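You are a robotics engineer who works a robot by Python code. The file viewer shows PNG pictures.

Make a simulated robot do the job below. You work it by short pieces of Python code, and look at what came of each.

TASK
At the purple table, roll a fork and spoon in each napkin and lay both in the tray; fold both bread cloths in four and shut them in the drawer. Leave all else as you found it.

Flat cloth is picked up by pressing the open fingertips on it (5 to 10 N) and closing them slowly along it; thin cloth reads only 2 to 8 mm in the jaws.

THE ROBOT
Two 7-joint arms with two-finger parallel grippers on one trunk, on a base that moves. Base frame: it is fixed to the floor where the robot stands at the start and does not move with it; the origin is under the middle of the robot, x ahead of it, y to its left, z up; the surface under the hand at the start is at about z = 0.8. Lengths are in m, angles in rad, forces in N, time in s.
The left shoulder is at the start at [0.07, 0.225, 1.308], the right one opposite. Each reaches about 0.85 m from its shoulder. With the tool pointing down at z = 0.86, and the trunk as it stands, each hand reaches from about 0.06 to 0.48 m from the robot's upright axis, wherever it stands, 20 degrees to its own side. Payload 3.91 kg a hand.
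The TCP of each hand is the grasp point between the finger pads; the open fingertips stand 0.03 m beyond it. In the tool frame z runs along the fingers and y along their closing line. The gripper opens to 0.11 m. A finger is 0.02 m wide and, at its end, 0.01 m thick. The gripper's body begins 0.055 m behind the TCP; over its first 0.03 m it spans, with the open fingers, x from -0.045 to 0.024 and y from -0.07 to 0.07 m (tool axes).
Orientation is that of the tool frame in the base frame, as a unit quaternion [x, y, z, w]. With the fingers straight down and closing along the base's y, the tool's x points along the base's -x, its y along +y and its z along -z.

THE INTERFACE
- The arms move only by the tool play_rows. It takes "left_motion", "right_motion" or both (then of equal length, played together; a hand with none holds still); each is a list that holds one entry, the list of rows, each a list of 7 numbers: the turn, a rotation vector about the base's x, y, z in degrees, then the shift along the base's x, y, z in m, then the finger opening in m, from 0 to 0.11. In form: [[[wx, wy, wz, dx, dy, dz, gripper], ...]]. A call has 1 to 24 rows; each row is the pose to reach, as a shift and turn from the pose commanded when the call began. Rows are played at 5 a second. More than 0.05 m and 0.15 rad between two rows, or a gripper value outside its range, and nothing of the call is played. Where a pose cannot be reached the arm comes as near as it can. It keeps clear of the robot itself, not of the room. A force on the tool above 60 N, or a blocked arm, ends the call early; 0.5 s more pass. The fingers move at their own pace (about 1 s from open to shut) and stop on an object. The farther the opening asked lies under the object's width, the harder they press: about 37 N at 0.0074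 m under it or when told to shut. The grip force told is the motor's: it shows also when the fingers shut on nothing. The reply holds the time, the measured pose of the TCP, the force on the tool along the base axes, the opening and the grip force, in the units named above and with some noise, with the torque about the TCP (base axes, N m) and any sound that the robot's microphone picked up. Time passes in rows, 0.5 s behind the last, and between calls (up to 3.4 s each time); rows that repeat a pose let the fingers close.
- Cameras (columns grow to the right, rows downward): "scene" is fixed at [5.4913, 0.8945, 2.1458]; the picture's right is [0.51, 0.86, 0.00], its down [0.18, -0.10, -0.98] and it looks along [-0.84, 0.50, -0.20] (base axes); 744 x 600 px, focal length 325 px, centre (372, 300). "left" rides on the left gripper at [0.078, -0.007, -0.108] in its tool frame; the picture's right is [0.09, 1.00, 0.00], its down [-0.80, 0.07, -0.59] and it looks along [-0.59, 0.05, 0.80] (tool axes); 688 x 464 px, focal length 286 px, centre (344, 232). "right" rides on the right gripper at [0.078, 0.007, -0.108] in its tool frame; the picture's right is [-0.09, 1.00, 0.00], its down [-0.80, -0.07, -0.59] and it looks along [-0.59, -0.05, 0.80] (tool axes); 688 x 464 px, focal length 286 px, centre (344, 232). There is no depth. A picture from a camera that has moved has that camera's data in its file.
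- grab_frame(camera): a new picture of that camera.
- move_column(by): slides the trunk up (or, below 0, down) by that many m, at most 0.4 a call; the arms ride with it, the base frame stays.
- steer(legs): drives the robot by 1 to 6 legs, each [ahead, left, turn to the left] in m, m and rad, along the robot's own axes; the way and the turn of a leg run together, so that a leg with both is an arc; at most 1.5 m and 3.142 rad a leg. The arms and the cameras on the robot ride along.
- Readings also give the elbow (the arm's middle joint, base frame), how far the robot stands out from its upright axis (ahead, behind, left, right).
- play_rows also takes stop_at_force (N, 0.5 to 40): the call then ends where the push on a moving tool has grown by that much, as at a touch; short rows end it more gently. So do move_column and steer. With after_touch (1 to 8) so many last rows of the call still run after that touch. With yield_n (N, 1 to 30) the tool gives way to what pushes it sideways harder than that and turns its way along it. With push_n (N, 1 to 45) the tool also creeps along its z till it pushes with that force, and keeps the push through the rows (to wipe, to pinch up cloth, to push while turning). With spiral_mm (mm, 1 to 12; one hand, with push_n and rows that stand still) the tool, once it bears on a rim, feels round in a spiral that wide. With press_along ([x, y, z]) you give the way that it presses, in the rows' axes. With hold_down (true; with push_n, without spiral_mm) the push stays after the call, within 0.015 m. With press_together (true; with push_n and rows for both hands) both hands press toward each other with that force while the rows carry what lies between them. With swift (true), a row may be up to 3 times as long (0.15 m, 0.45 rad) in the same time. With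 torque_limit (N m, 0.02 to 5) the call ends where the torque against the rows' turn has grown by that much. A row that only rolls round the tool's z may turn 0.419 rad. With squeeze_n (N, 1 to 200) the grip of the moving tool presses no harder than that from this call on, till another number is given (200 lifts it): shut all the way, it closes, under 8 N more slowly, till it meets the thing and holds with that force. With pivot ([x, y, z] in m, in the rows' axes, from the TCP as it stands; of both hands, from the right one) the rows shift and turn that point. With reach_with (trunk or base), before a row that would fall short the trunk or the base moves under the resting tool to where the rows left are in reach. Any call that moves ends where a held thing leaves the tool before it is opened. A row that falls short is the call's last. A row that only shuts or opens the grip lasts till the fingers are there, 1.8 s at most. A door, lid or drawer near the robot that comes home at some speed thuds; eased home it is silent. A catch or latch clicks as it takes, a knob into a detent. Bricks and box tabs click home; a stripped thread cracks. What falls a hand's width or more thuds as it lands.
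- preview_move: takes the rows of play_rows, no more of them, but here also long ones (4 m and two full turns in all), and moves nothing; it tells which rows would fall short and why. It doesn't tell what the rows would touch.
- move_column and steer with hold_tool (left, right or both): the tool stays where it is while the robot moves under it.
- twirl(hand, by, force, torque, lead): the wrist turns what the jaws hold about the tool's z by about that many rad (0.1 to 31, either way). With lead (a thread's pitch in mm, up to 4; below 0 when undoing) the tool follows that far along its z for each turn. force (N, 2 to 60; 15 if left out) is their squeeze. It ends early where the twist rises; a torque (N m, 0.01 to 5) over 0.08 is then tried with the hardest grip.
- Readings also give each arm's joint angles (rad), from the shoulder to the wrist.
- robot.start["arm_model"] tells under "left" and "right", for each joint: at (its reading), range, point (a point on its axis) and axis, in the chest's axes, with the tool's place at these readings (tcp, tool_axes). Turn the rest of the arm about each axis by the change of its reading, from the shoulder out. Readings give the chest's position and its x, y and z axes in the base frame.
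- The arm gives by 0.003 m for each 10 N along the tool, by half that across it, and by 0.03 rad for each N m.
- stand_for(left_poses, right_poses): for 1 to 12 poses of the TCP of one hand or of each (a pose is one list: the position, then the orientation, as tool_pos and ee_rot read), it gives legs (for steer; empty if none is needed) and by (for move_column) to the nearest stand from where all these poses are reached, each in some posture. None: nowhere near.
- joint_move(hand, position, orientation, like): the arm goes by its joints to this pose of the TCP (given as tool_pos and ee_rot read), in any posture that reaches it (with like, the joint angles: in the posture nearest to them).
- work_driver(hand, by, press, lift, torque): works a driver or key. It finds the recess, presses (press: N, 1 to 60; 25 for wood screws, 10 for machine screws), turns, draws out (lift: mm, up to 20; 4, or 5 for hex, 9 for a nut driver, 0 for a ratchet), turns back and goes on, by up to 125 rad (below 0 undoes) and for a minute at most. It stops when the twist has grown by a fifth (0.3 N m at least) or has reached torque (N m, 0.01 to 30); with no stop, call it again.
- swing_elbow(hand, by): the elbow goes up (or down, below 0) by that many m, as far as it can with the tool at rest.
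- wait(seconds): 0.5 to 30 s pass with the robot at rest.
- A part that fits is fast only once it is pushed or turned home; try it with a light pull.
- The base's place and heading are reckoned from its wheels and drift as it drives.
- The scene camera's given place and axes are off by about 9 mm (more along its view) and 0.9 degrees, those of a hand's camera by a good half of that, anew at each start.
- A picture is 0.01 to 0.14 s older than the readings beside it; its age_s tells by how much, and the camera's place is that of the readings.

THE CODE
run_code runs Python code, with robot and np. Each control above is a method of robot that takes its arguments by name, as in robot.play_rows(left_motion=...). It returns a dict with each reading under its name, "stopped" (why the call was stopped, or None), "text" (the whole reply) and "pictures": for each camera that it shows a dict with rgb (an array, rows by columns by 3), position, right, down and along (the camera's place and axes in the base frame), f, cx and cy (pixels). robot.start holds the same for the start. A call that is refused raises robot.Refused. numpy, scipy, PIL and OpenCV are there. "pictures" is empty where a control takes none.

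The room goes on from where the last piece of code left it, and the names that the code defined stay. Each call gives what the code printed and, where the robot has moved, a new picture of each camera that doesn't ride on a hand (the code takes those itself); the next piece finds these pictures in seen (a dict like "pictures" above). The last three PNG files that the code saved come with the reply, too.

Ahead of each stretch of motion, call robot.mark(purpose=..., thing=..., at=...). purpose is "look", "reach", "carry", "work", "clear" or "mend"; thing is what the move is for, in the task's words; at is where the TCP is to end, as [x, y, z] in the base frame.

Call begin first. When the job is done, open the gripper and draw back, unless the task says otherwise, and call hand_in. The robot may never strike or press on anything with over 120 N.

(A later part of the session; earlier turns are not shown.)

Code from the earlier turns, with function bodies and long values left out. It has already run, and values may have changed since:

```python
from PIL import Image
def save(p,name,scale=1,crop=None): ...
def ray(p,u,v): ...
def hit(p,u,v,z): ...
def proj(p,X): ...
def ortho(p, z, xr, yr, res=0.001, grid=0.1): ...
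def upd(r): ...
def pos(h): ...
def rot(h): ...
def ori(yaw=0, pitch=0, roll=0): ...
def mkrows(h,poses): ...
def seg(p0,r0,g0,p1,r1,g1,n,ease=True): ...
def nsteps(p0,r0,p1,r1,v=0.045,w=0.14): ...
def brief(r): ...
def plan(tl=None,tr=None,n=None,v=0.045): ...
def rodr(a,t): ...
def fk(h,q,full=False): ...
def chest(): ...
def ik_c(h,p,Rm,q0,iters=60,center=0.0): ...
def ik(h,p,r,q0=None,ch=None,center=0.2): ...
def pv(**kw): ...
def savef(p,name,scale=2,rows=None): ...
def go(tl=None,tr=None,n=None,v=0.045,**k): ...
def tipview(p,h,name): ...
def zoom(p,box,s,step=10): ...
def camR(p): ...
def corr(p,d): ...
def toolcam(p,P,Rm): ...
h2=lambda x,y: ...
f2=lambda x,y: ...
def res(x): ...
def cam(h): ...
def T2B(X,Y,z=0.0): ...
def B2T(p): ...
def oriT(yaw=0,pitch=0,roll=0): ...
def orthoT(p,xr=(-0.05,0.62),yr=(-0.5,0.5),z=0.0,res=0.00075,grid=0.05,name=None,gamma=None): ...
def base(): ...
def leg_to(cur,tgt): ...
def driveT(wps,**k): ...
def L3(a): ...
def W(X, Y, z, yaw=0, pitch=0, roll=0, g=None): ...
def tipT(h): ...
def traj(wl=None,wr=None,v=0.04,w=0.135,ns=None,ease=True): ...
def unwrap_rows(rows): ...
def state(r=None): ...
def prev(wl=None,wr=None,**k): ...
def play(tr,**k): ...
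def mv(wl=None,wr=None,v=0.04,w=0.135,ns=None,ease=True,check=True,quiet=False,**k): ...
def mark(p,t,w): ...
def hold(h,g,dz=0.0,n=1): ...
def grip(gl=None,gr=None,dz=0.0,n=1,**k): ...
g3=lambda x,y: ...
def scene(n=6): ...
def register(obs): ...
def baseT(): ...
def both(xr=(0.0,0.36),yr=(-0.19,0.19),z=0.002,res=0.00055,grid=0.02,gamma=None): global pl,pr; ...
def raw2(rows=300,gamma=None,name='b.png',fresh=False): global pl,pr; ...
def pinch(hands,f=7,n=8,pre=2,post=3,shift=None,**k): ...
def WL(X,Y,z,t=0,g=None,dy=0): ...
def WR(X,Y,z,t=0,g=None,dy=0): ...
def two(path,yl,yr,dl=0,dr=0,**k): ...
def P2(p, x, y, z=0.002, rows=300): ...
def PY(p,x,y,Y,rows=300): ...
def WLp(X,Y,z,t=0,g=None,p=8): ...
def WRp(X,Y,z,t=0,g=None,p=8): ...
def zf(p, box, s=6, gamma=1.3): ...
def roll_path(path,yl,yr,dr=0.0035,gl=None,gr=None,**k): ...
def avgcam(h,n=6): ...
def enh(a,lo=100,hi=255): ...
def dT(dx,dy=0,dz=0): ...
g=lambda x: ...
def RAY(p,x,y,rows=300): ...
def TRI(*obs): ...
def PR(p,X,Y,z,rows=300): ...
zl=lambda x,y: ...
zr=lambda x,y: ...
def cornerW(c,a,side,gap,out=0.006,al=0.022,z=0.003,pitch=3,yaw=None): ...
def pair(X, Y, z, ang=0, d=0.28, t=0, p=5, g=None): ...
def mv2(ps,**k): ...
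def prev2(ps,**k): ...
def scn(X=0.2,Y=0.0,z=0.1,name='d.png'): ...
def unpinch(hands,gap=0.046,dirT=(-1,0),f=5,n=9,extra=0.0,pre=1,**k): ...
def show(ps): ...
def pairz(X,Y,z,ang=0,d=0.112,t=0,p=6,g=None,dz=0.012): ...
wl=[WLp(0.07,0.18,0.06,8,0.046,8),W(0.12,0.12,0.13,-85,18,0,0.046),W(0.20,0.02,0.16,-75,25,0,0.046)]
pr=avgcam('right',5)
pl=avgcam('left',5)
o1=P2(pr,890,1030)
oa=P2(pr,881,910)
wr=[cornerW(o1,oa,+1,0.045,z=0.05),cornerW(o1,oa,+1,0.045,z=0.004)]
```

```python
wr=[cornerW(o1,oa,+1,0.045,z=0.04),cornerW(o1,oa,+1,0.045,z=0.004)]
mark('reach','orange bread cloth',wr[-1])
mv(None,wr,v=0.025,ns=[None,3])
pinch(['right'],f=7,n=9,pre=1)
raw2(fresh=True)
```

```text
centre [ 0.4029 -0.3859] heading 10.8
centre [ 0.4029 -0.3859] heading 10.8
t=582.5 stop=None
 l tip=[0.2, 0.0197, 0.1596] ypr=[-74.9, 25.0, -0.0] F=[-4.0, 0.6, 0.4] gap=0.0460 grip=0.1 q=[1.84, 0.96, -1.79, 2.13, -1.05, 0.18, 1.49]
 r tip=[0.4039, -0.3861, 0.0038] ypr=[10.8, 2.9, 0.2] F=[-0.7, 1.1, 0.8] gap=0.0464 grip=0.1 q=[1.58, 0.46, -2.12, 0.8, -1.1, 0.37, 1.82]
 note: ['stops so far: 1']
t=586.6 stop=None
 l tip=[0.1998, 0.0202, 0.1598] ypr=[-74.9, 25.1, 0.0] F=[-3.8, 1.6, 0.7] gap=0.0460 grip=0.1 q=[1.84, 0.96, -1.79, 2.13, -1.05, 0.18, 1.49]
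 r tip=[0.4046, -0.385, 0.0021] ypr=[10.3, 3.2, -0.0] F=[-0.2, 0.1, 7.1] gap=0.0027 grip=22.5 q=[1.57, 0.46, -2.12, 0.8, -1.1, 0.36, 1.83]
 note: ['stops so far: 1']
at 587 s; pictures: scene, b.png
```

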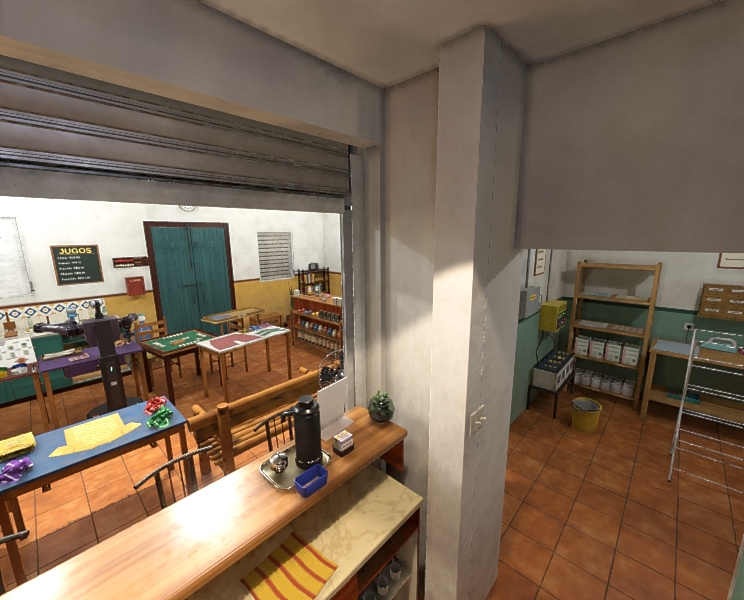

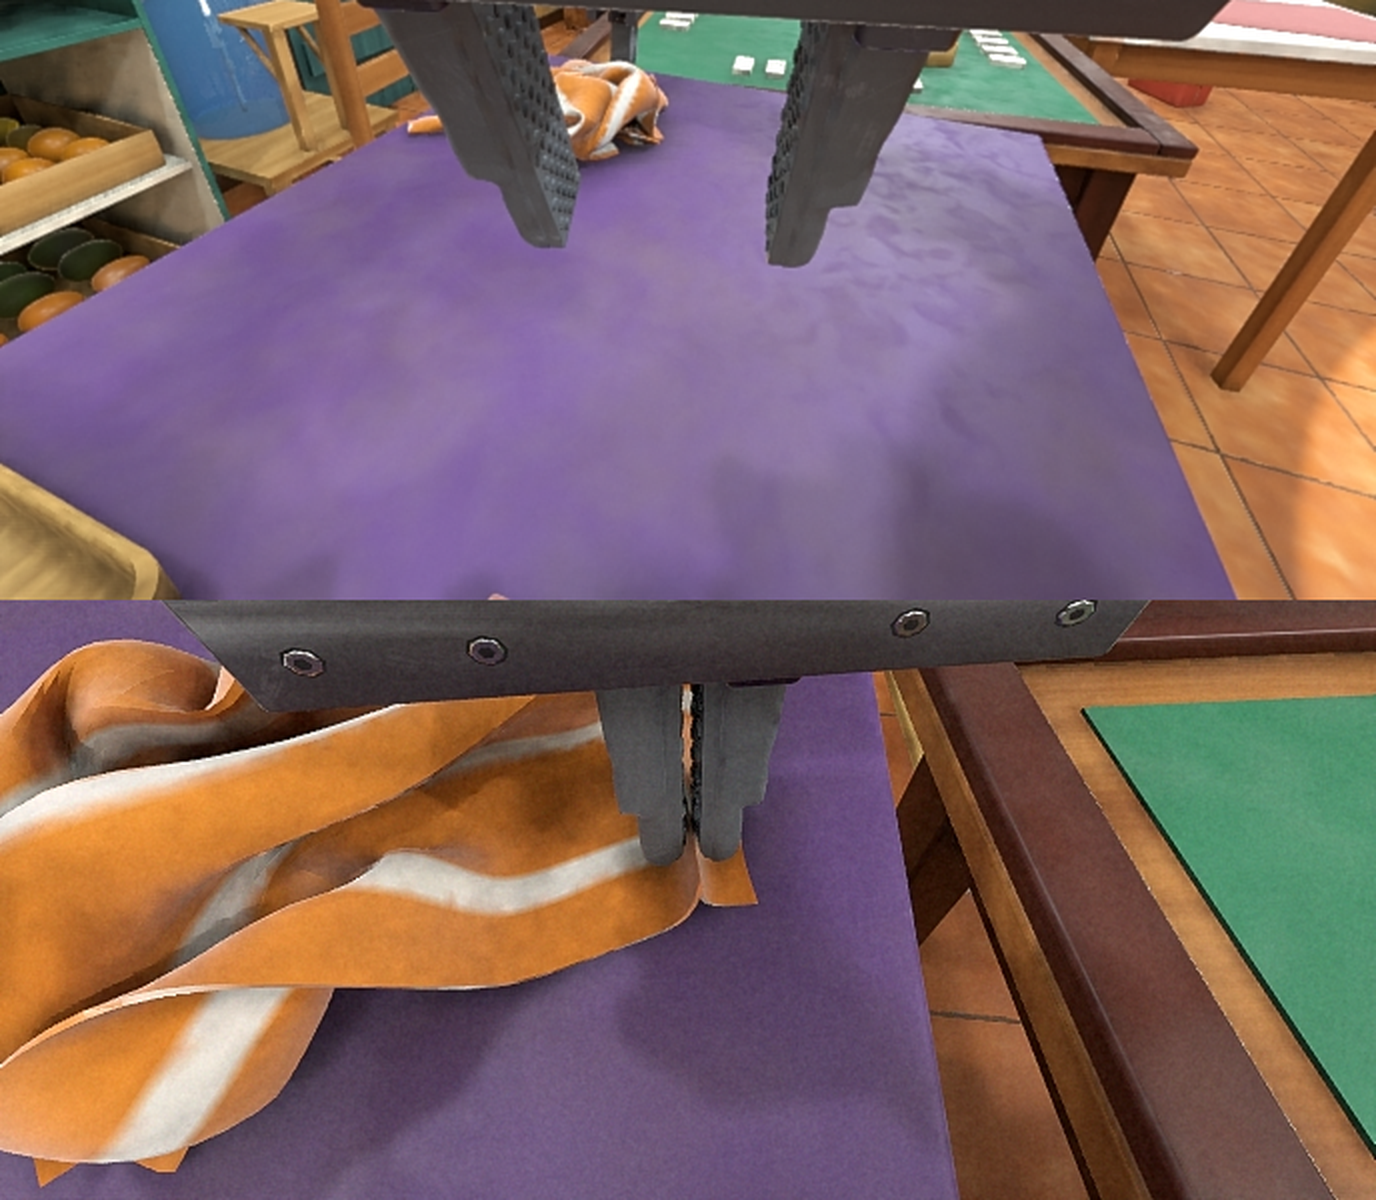

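```python
wr=[W(0.36,-0.392,0.025,15,3),W(0.22,-0.395,0.03,26,3),W(0.085,-0.385,0.02,32,3)]
wl=[W(0.21,0.0,0.16,-82,22,0),W(0.24,-0.04,0.16,-95,18,0),W(0.27,-0.08,0.16,-108,14,0)]
mark('work','orange bread cloth',wr[-1])
mv(wl,wr,v=0.028)
both(xr=(0.02,0.56),yr=(-0.48,-0.06),res=0.00062)
raw2()
```

```text
t=589.8 stop=None
 l tip=[0.2706, -0.0813, 0.1602] ypr=[-108.5, 13.9, -0.2] F=[-0.6, 1.8, 1.1] gap=0.0460 grip=0.0 q=[1.9, 0.29, -1.89, 1.48, -1.17, 0.48, 0.93]
 r tip=[0.0837, -0.3865, 0.0165] ypr=[32.1, 3.0, 0.4] F=[-1.0, 0.4, -1.0] gap=0.0027 grip=23.0 q=[1.78, 1.46, -2.16, 2.27, -1.2, -0.23, 1.76]
 note: ['stops so far: 1']
at 590 s; pictures: scene, a.png, b.png
```

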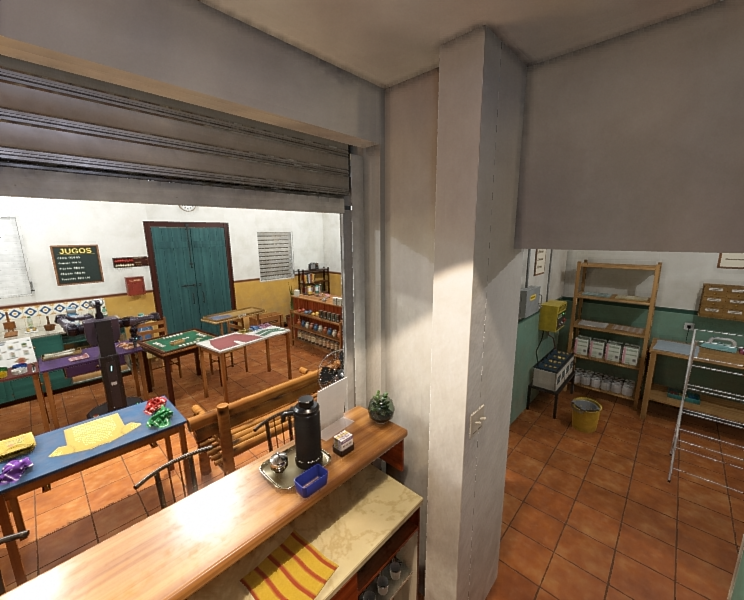

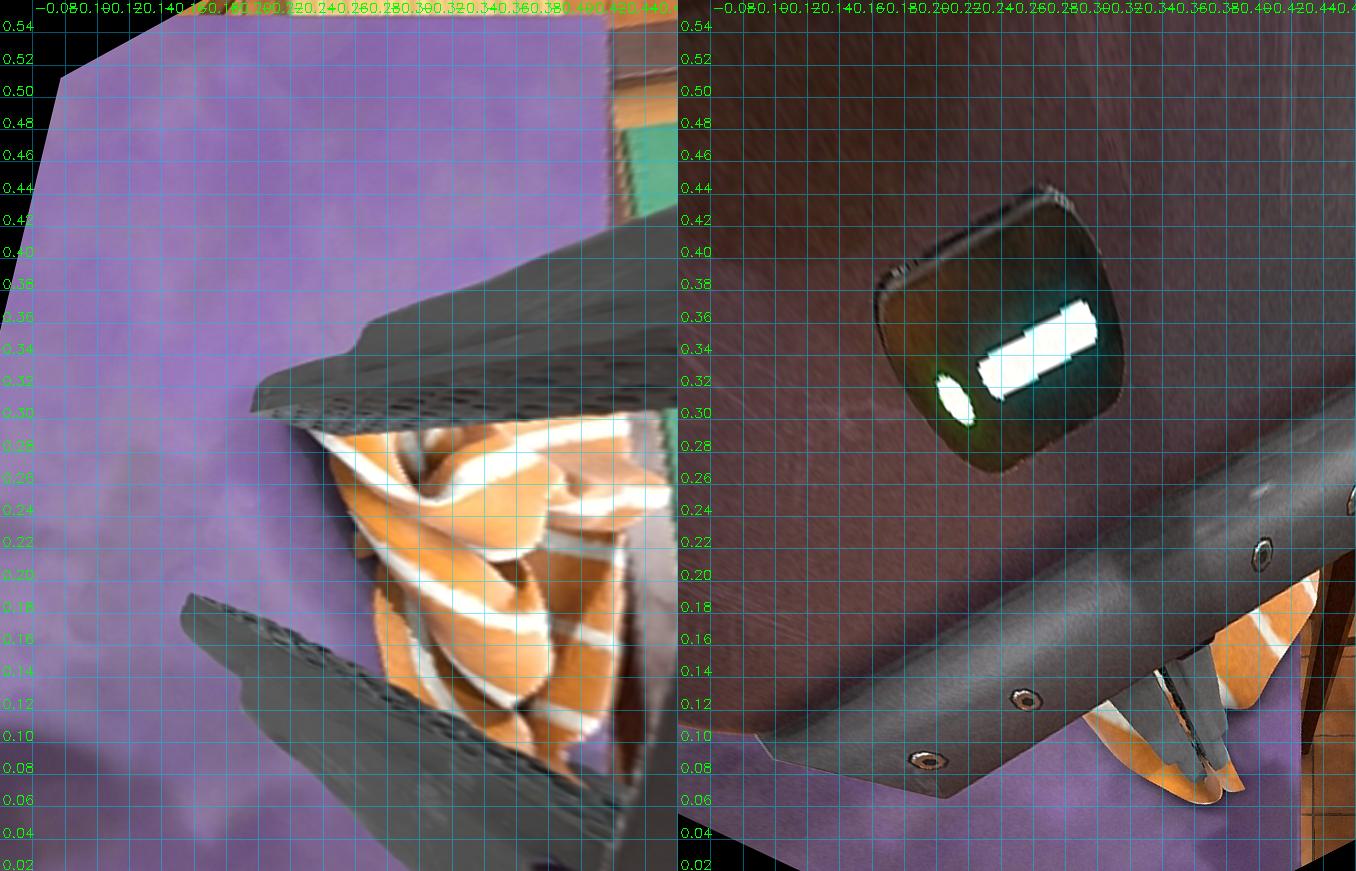

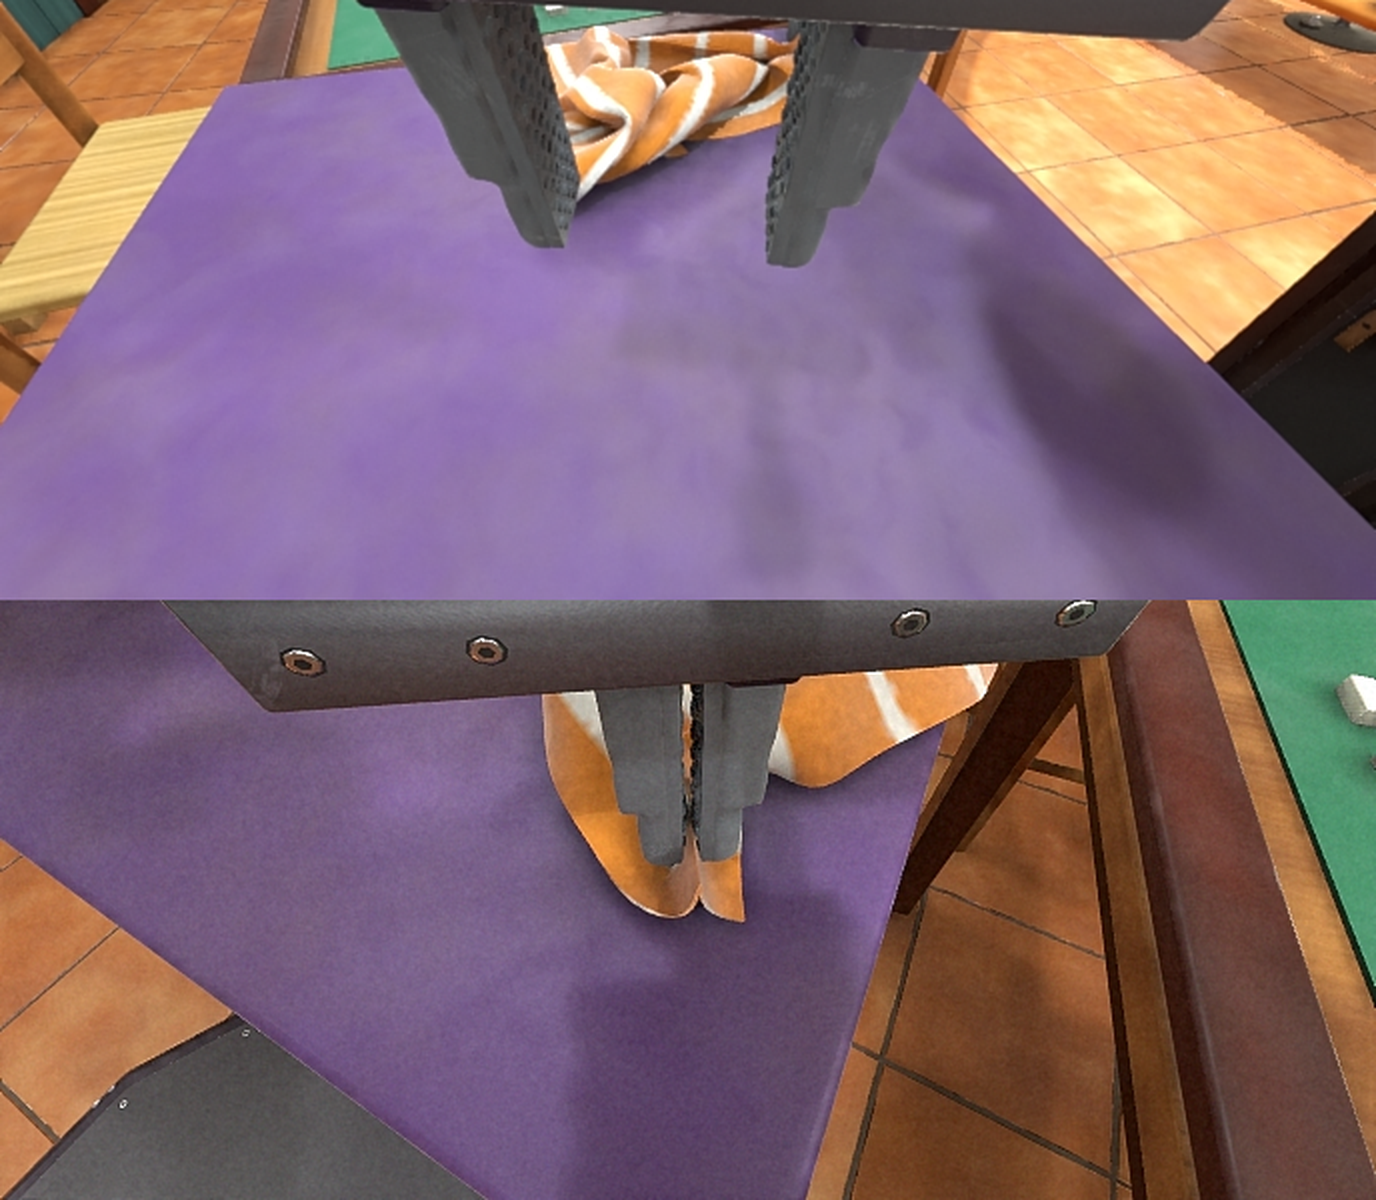

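```python
wr=[W(0.12,-0.36,0.10,40,5),W(0.18,-0.28,0.22,65,8),W(0.21,-0.18,0.30,90,10)]
wl=[W(0.26,-0.02,0.16,-100,22,0),W(0.24,0.03,0.16,-94,32,0),W(0.22,0.07,0.16,-90,40,0)]
mark('work','orange bread cloth',wr[-1])
mv(wl,wr,v=0.035)
raw2(fresh=True); scn(0.2,-0.15,0.1)
```

```text
t=593.6 stop=None
 l tip=[0.2194, 0.0713, 0.1597] ypr=[-89.9, 40.1, 0.2] F=[-2.0, 1.5, 1.6] gap=0.0460 grip=0.0 q=[1.76, 1.17, -1.84, 1.95, -0.92, 0.51, 0.93]
 r tip=[0.2097, -0.1803, 0.2994] ypr=[89.9, 9.8, -0.1] F=[0.4, -0.9, 0.4] gap=0.0027 grip=23.1 q=[2.42, 0.62, -2.02, 1.89, -1.24, 0.72, 1.29]
 note: ['stops so far: 1']
at 597 s; pictures: scene, b.png, d.png
```

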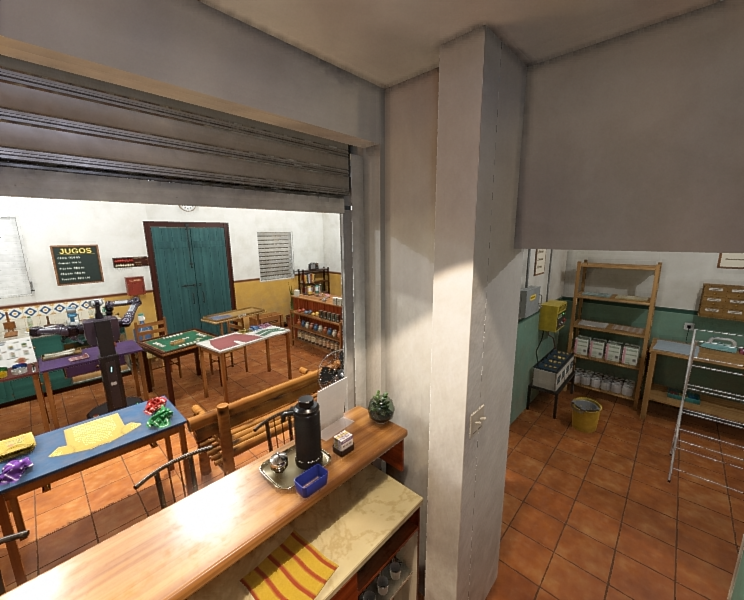

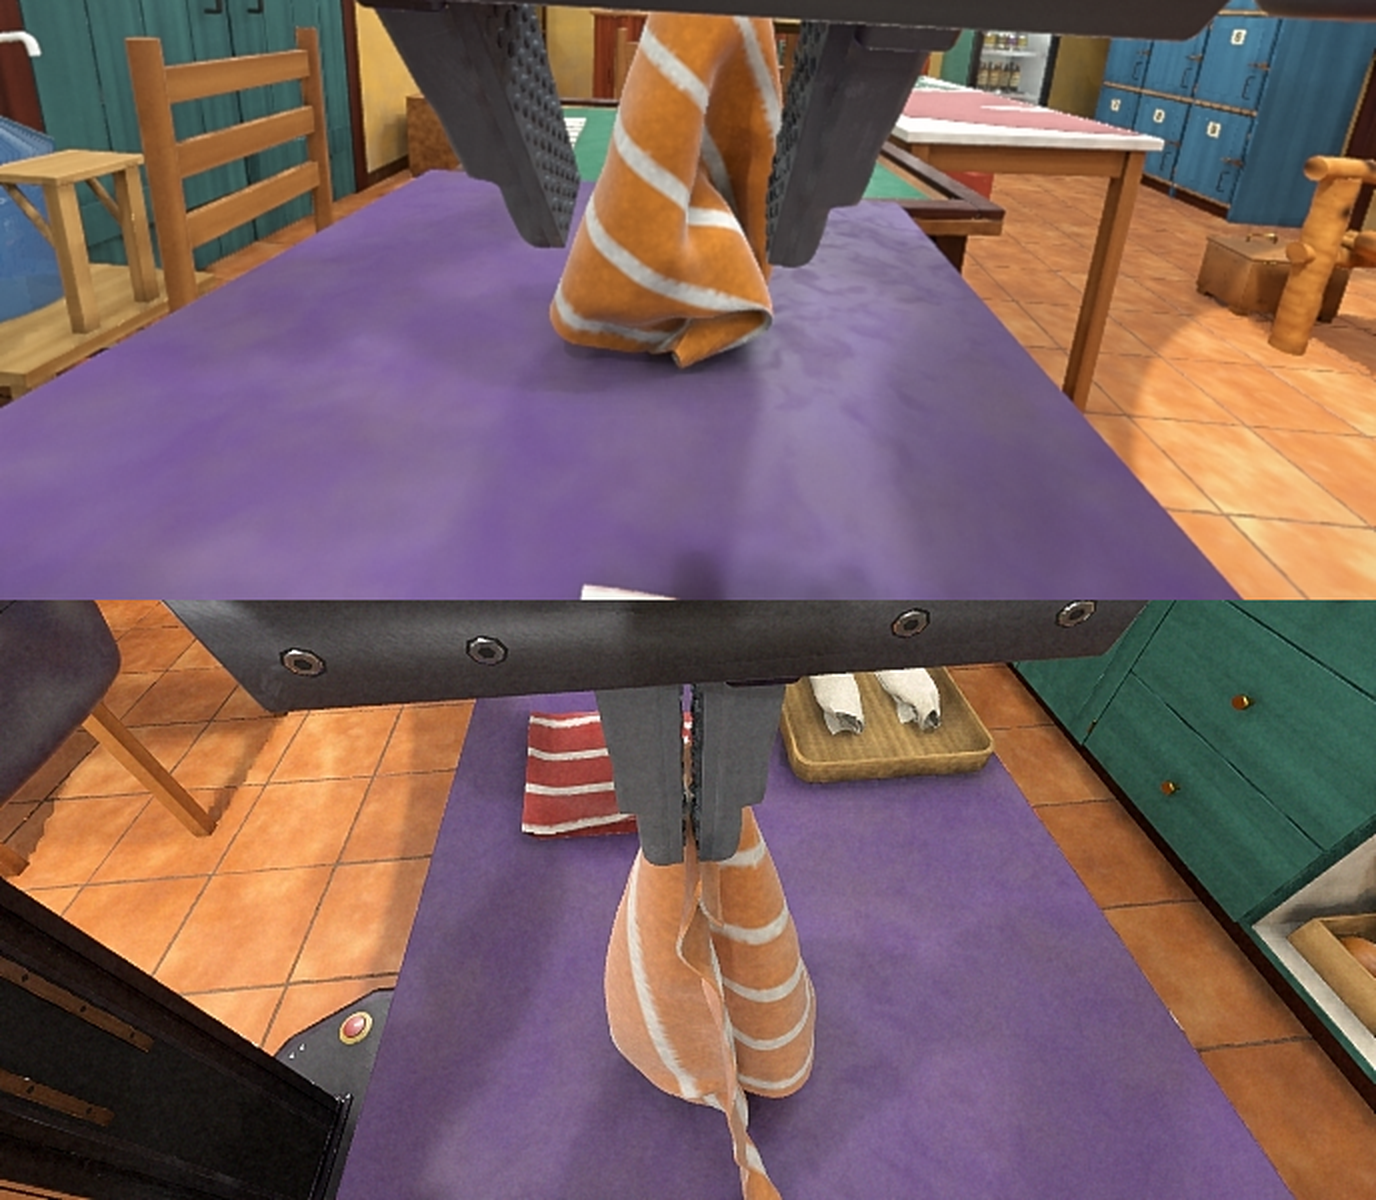

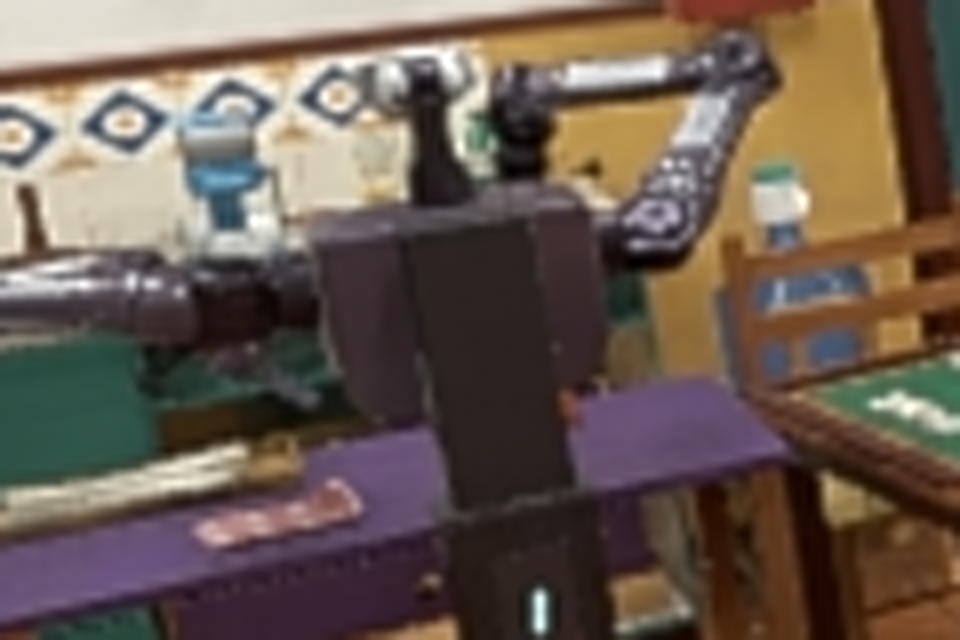

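```python
mark('work','orange bread cloth',W(0.21,-0.14,0.45,170,8))
upd(robot.move_column(by=0.15))
wr=[W(0.21,-0.16,0.45,130,9),W(0.21,-0.14,0.45,170,8)]
wl=[W(0.23,0.08,0.27,-90,42,0),W(0.24,0.09,0.24,-90,45,0)]
mv(wl,wr,w=0.12)
upd(robot.wait(seconds=1.0))
raw2(fresh=True); scn(0.2,-0.15,0.2)
```

```text
t=602.5 stop=None
 l tip=[0.2395, 0.0895, 0.2406] ypr=[-90.1, 44.8, 0.2] F=[-3.7, 0.9, 2.0] gap=0.0460 grip=0.1 q=[1.6, 1.13, -1.9, 1.77, -0.75, 0.56, 0.77]
 r tip=[0.2101, -0.1408, 0.4509] ypr=[169.9, 7.9, -0.4] F=[-1.5, -0.6, -0.9] gap=0.0027 grip=22.7 q=[2.53, 0.25, -2.23, 1.7, -1.1, 1.0, -0.05]
 note: ['stops so far: 1']
at 605 s; pictures: scene, b.png, d.png
```

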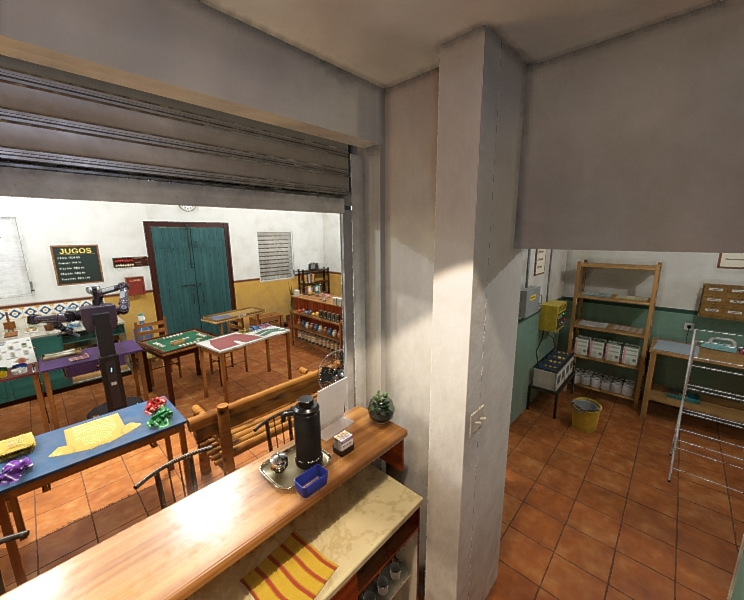

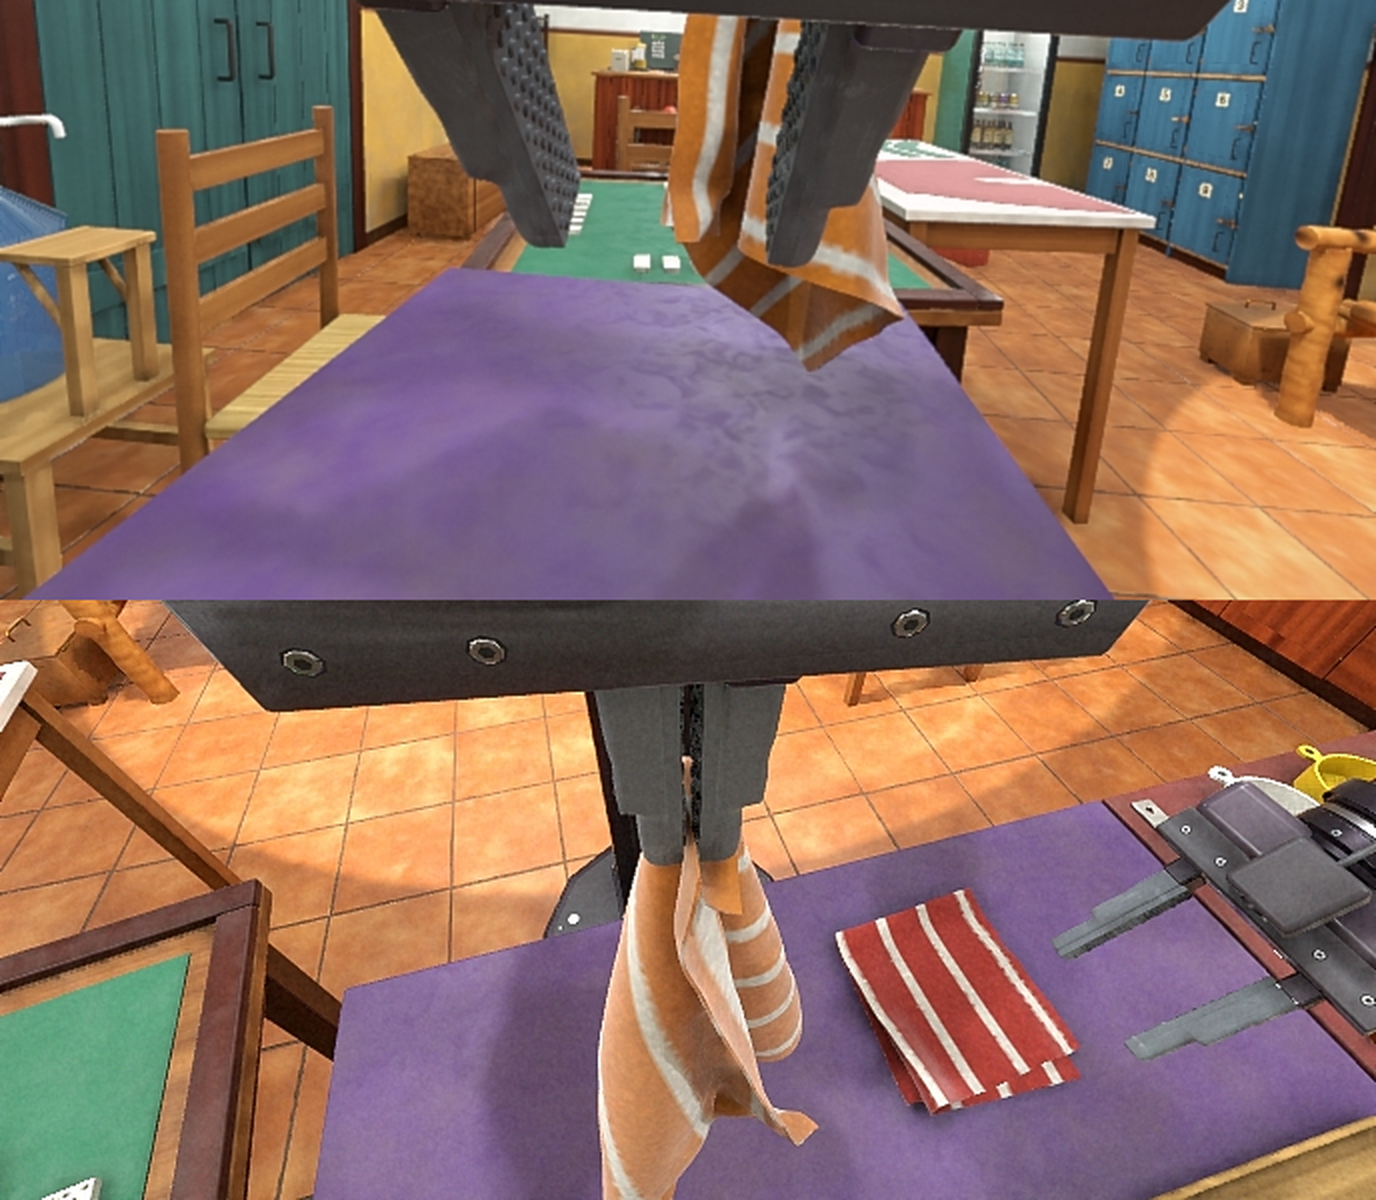

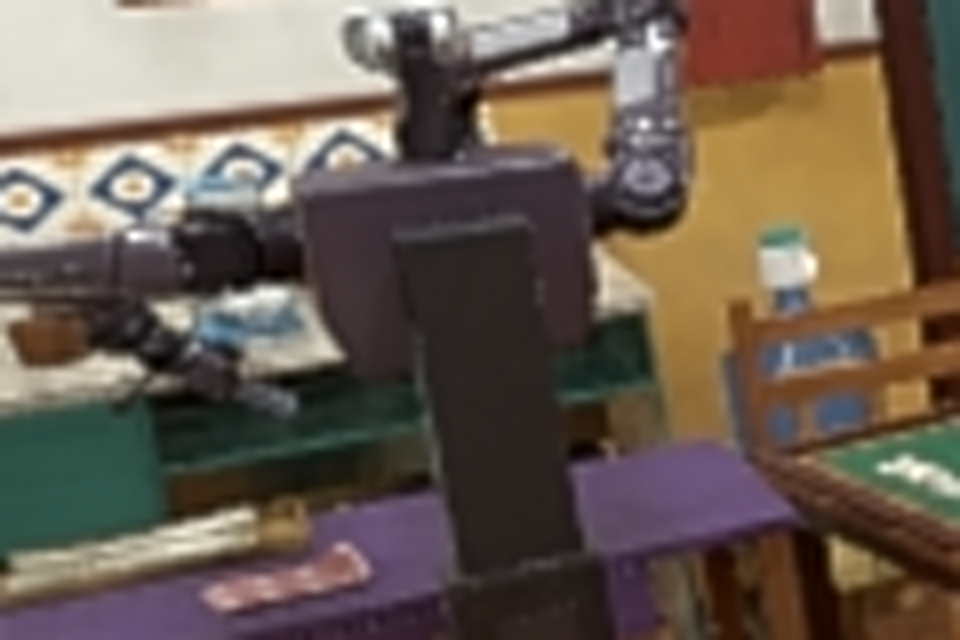

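```python
print(TRI((pr,815,1128),(pl,682,242)),TRI((pr,815,1128),(pl,712,236)),TRI((pr,735,1050),(pl,740,240)))
wr=[W(0.21,-0.14,0.45,210,8),W(0.21,-0.14,0.45,250,6)]
for p in (65,75,85):
    wl=[W(0.22,0.04,0.20,-90,(45+p)/2,0),W(0.20,0.0,0.17,-90,p,0)]
    print(p,prev(wl,wr)[1][:250],prev(wl+[W(0.19,-0.13,0.16,-90,p,0)],wr)[1][:250])
```

```text
(array([ 0.2463, -0.076 ,  0.1782]), array([0.0013, 0.0013])) (array([ 0.2384, -0.0768,  0.1816]), array([0.0096, 0.0096])) (array([ 0.2034, -0.1078,  0.1737]), array([0.0087, 0.0087]))
65 every row is in reach every row is in reach
75 every row is in reach every row is in reach
85 every row is in reach every row is in reach
at 605 s; pictures: scene
```

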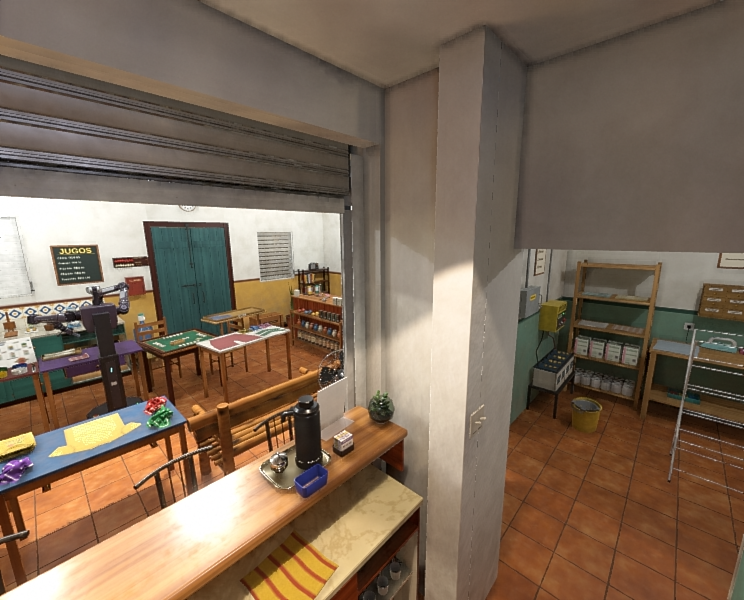

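```python
pl=avgcam('left',6); pr=avgcam('right',6)
Image.fromarray(zf(pl,(620,0,940,400),5,0.8)).save('c.png')
Image.fromarray(zf(pr,(560,220,860,600),5,1.2)).save('d.png')
```

```text
at 605 s; pictures: c.png, d.png
```

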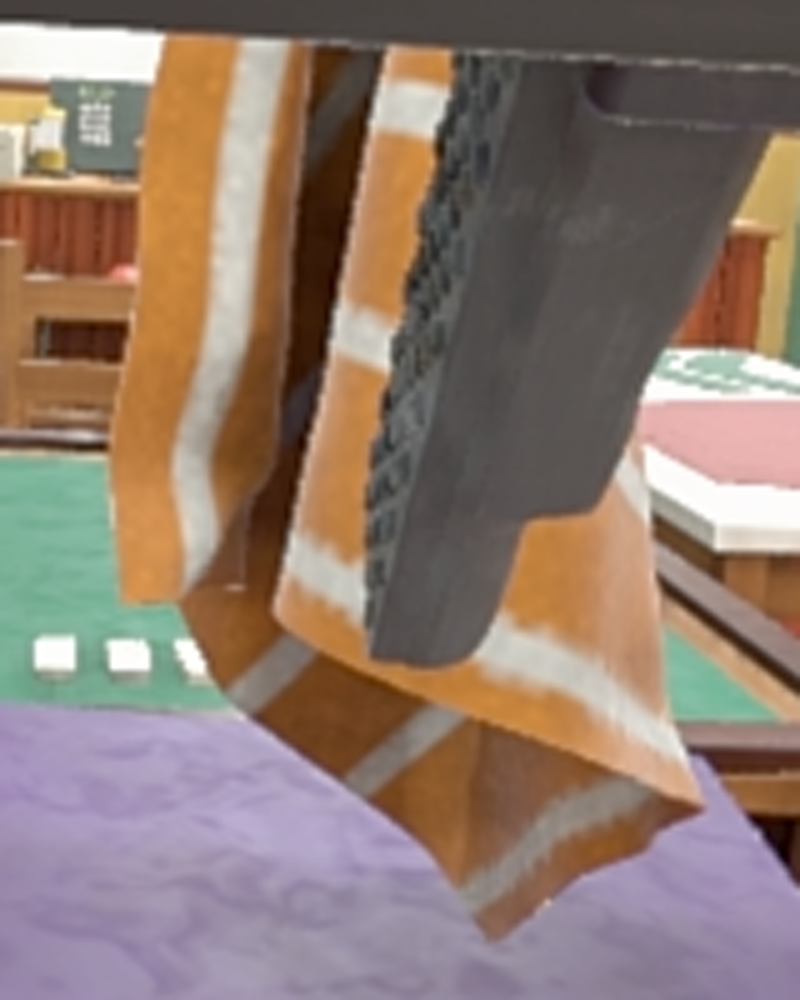

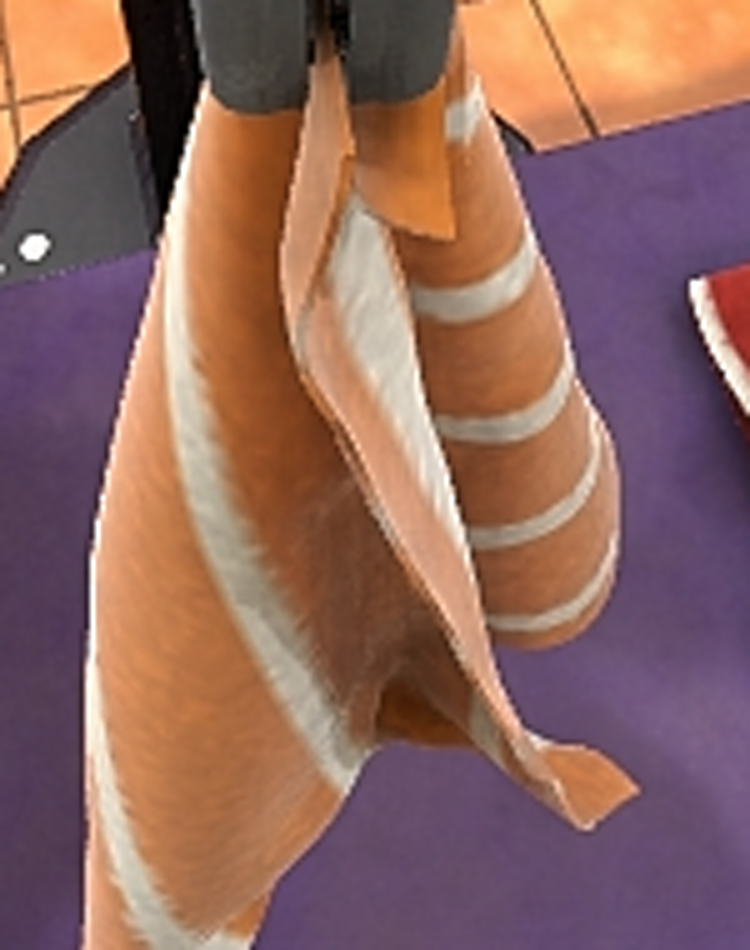

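```python
mark('reach','orange bread cloth',W(0.18,-0.16,0.19,-90,78))
driveT([(-0.24,-0.23,0)])
wr=[W(0.225,-0.29,0.45,215,7),W(0.24,-0.29,0.45,260,6)]
wl=[W(0.21,-0.10,0.215,-90,62,0,0.05),W(0.18,-0.15,0.195,-90,78,0,0.05)]
mv(wl,wr,w=0.11)
upd(robot.wait(seconds=1.5))
raw2(fresh=True)
```

```text
legs [[-0.005, -0.152, 0.001]]
t=606.8 stop=None
 l p=[0.6323, -0.0878, 1.0617] F=[-1.8, 1.6, 2.3] gap=0.0460 grip=0.0 elbow=[0.971, -0.306, 1.35]
 r p=[0.5849, 0.1615, 1.2802] F=[-0.6, -0.6, -1.0] gap=0.0027 grip=22.6 elbow=[0.717, 0.425, 1.587]
baseT [-0.24  -0.229] 0.2
t=610.9 stop=None
 l tip=[0.1805, -0.1491, 0.1945] ypr=[-90.5, 78.0, 0.7] F=[-2.8, 0.7, 0.3] gap=0.0488 grip=0.1 q=[1.04, 1.06, -1.81, 1.69, -0.06, 0.82, 0.79]
 r tip=[0.2404, -0.2888, 0.4501] ypr=[-100.2, 6.1, 0.1] F=[-0.9, 0.1, -0.5] gap=0.0027 grip=22.6 q=[2.55, 0.09, -2.29, 1.6, -1.13, 0.95, -1.65]
 note: ['stops so far: 1']
at 613 s; pictures: scene, b.png
```

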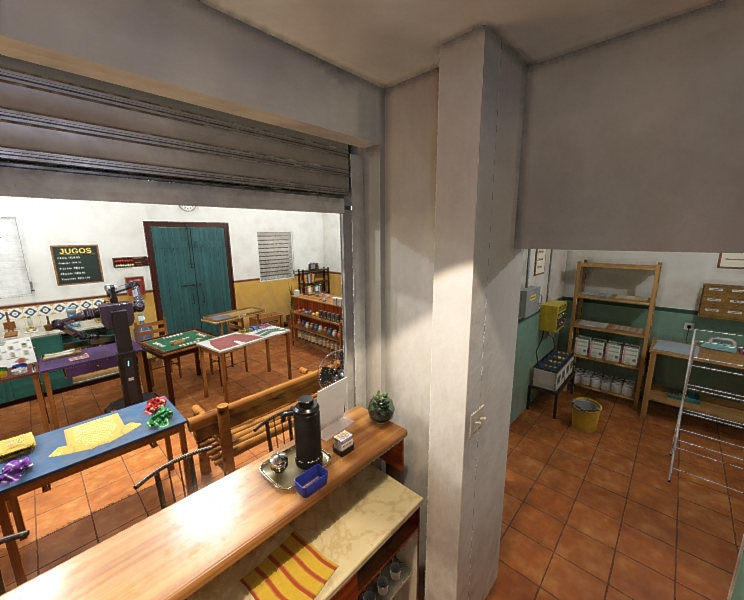

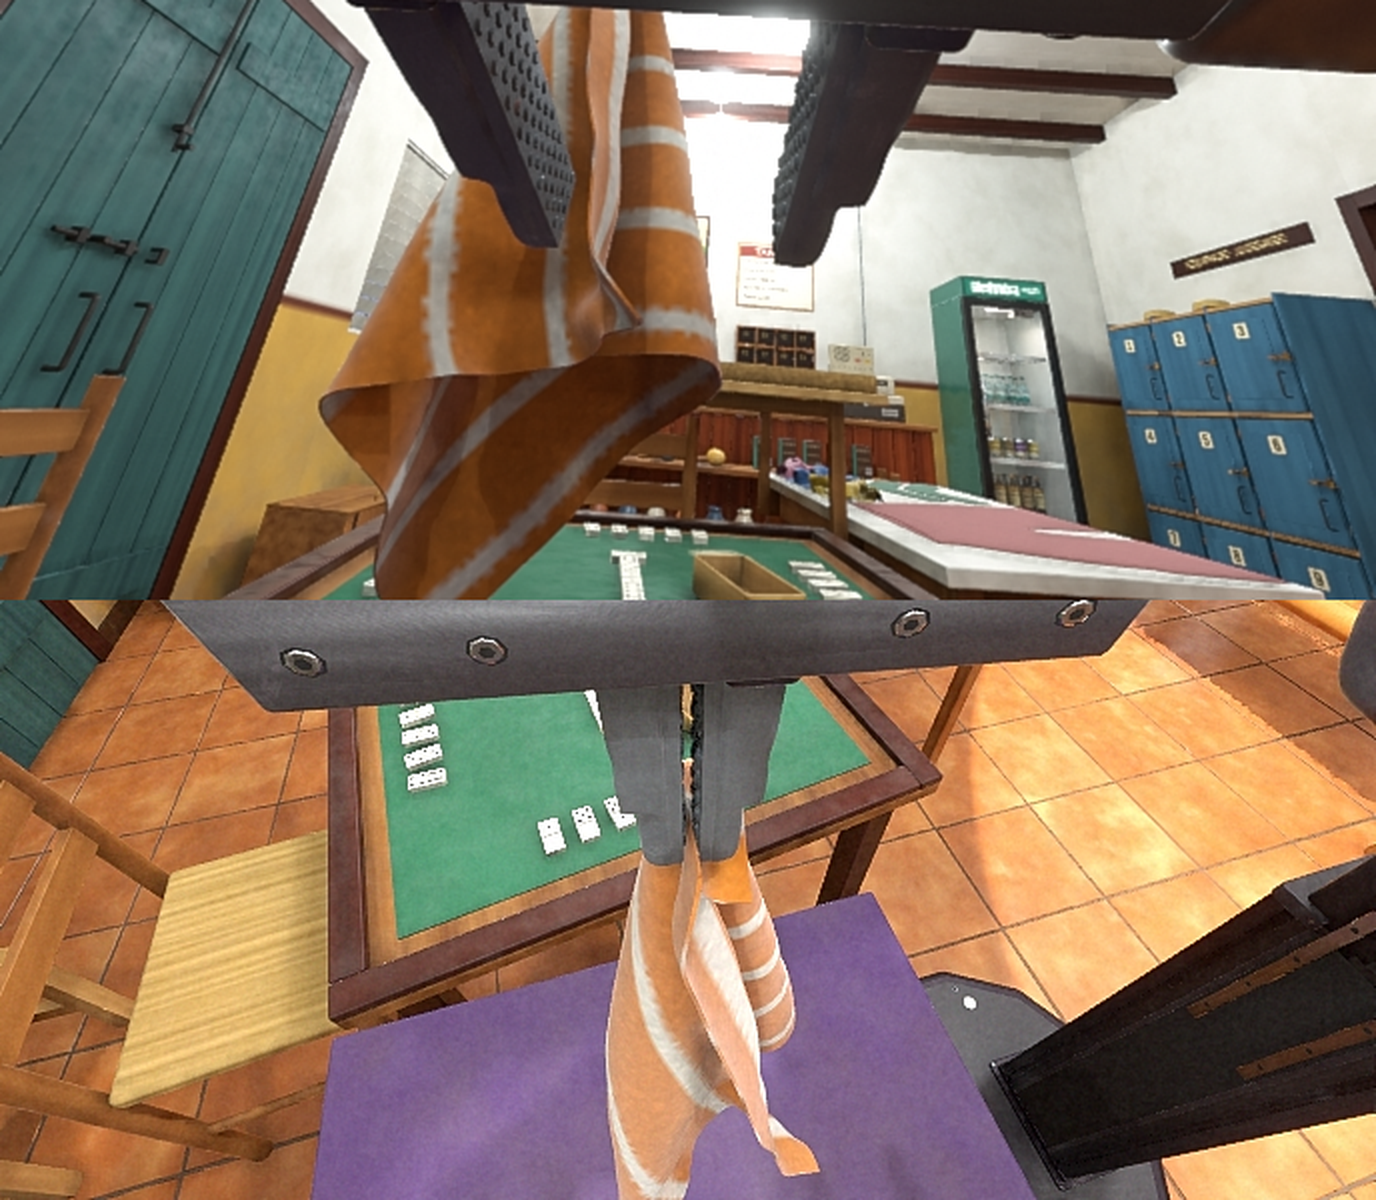

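```python
raw2(fresh=True)
Image.fromarray(np.hstack([zf(pl,(540,160,720,400),8,0.6),zf(pr,(680,360,860,600),8,1.2)])).save('c.png')
print(TRI((pl,639,323),(pr,819,1171)),TRI((pl,592,250),(pr,757,1135)),TRI((pl,603,335),(pr,780,1135)))
```

```text
(array([ 0.1887, -0.2206,  0.1793]), array([0.0044, 0.0044])) (array([ 0.2167, -0.2428,  0.2079]), array([0.0012, 0.0012])) (array([ 0.2037, -0.242 ,  0.1762]), array([0.0049, 0.0049]))
at 616 s; pictures: b.png, c.png
```

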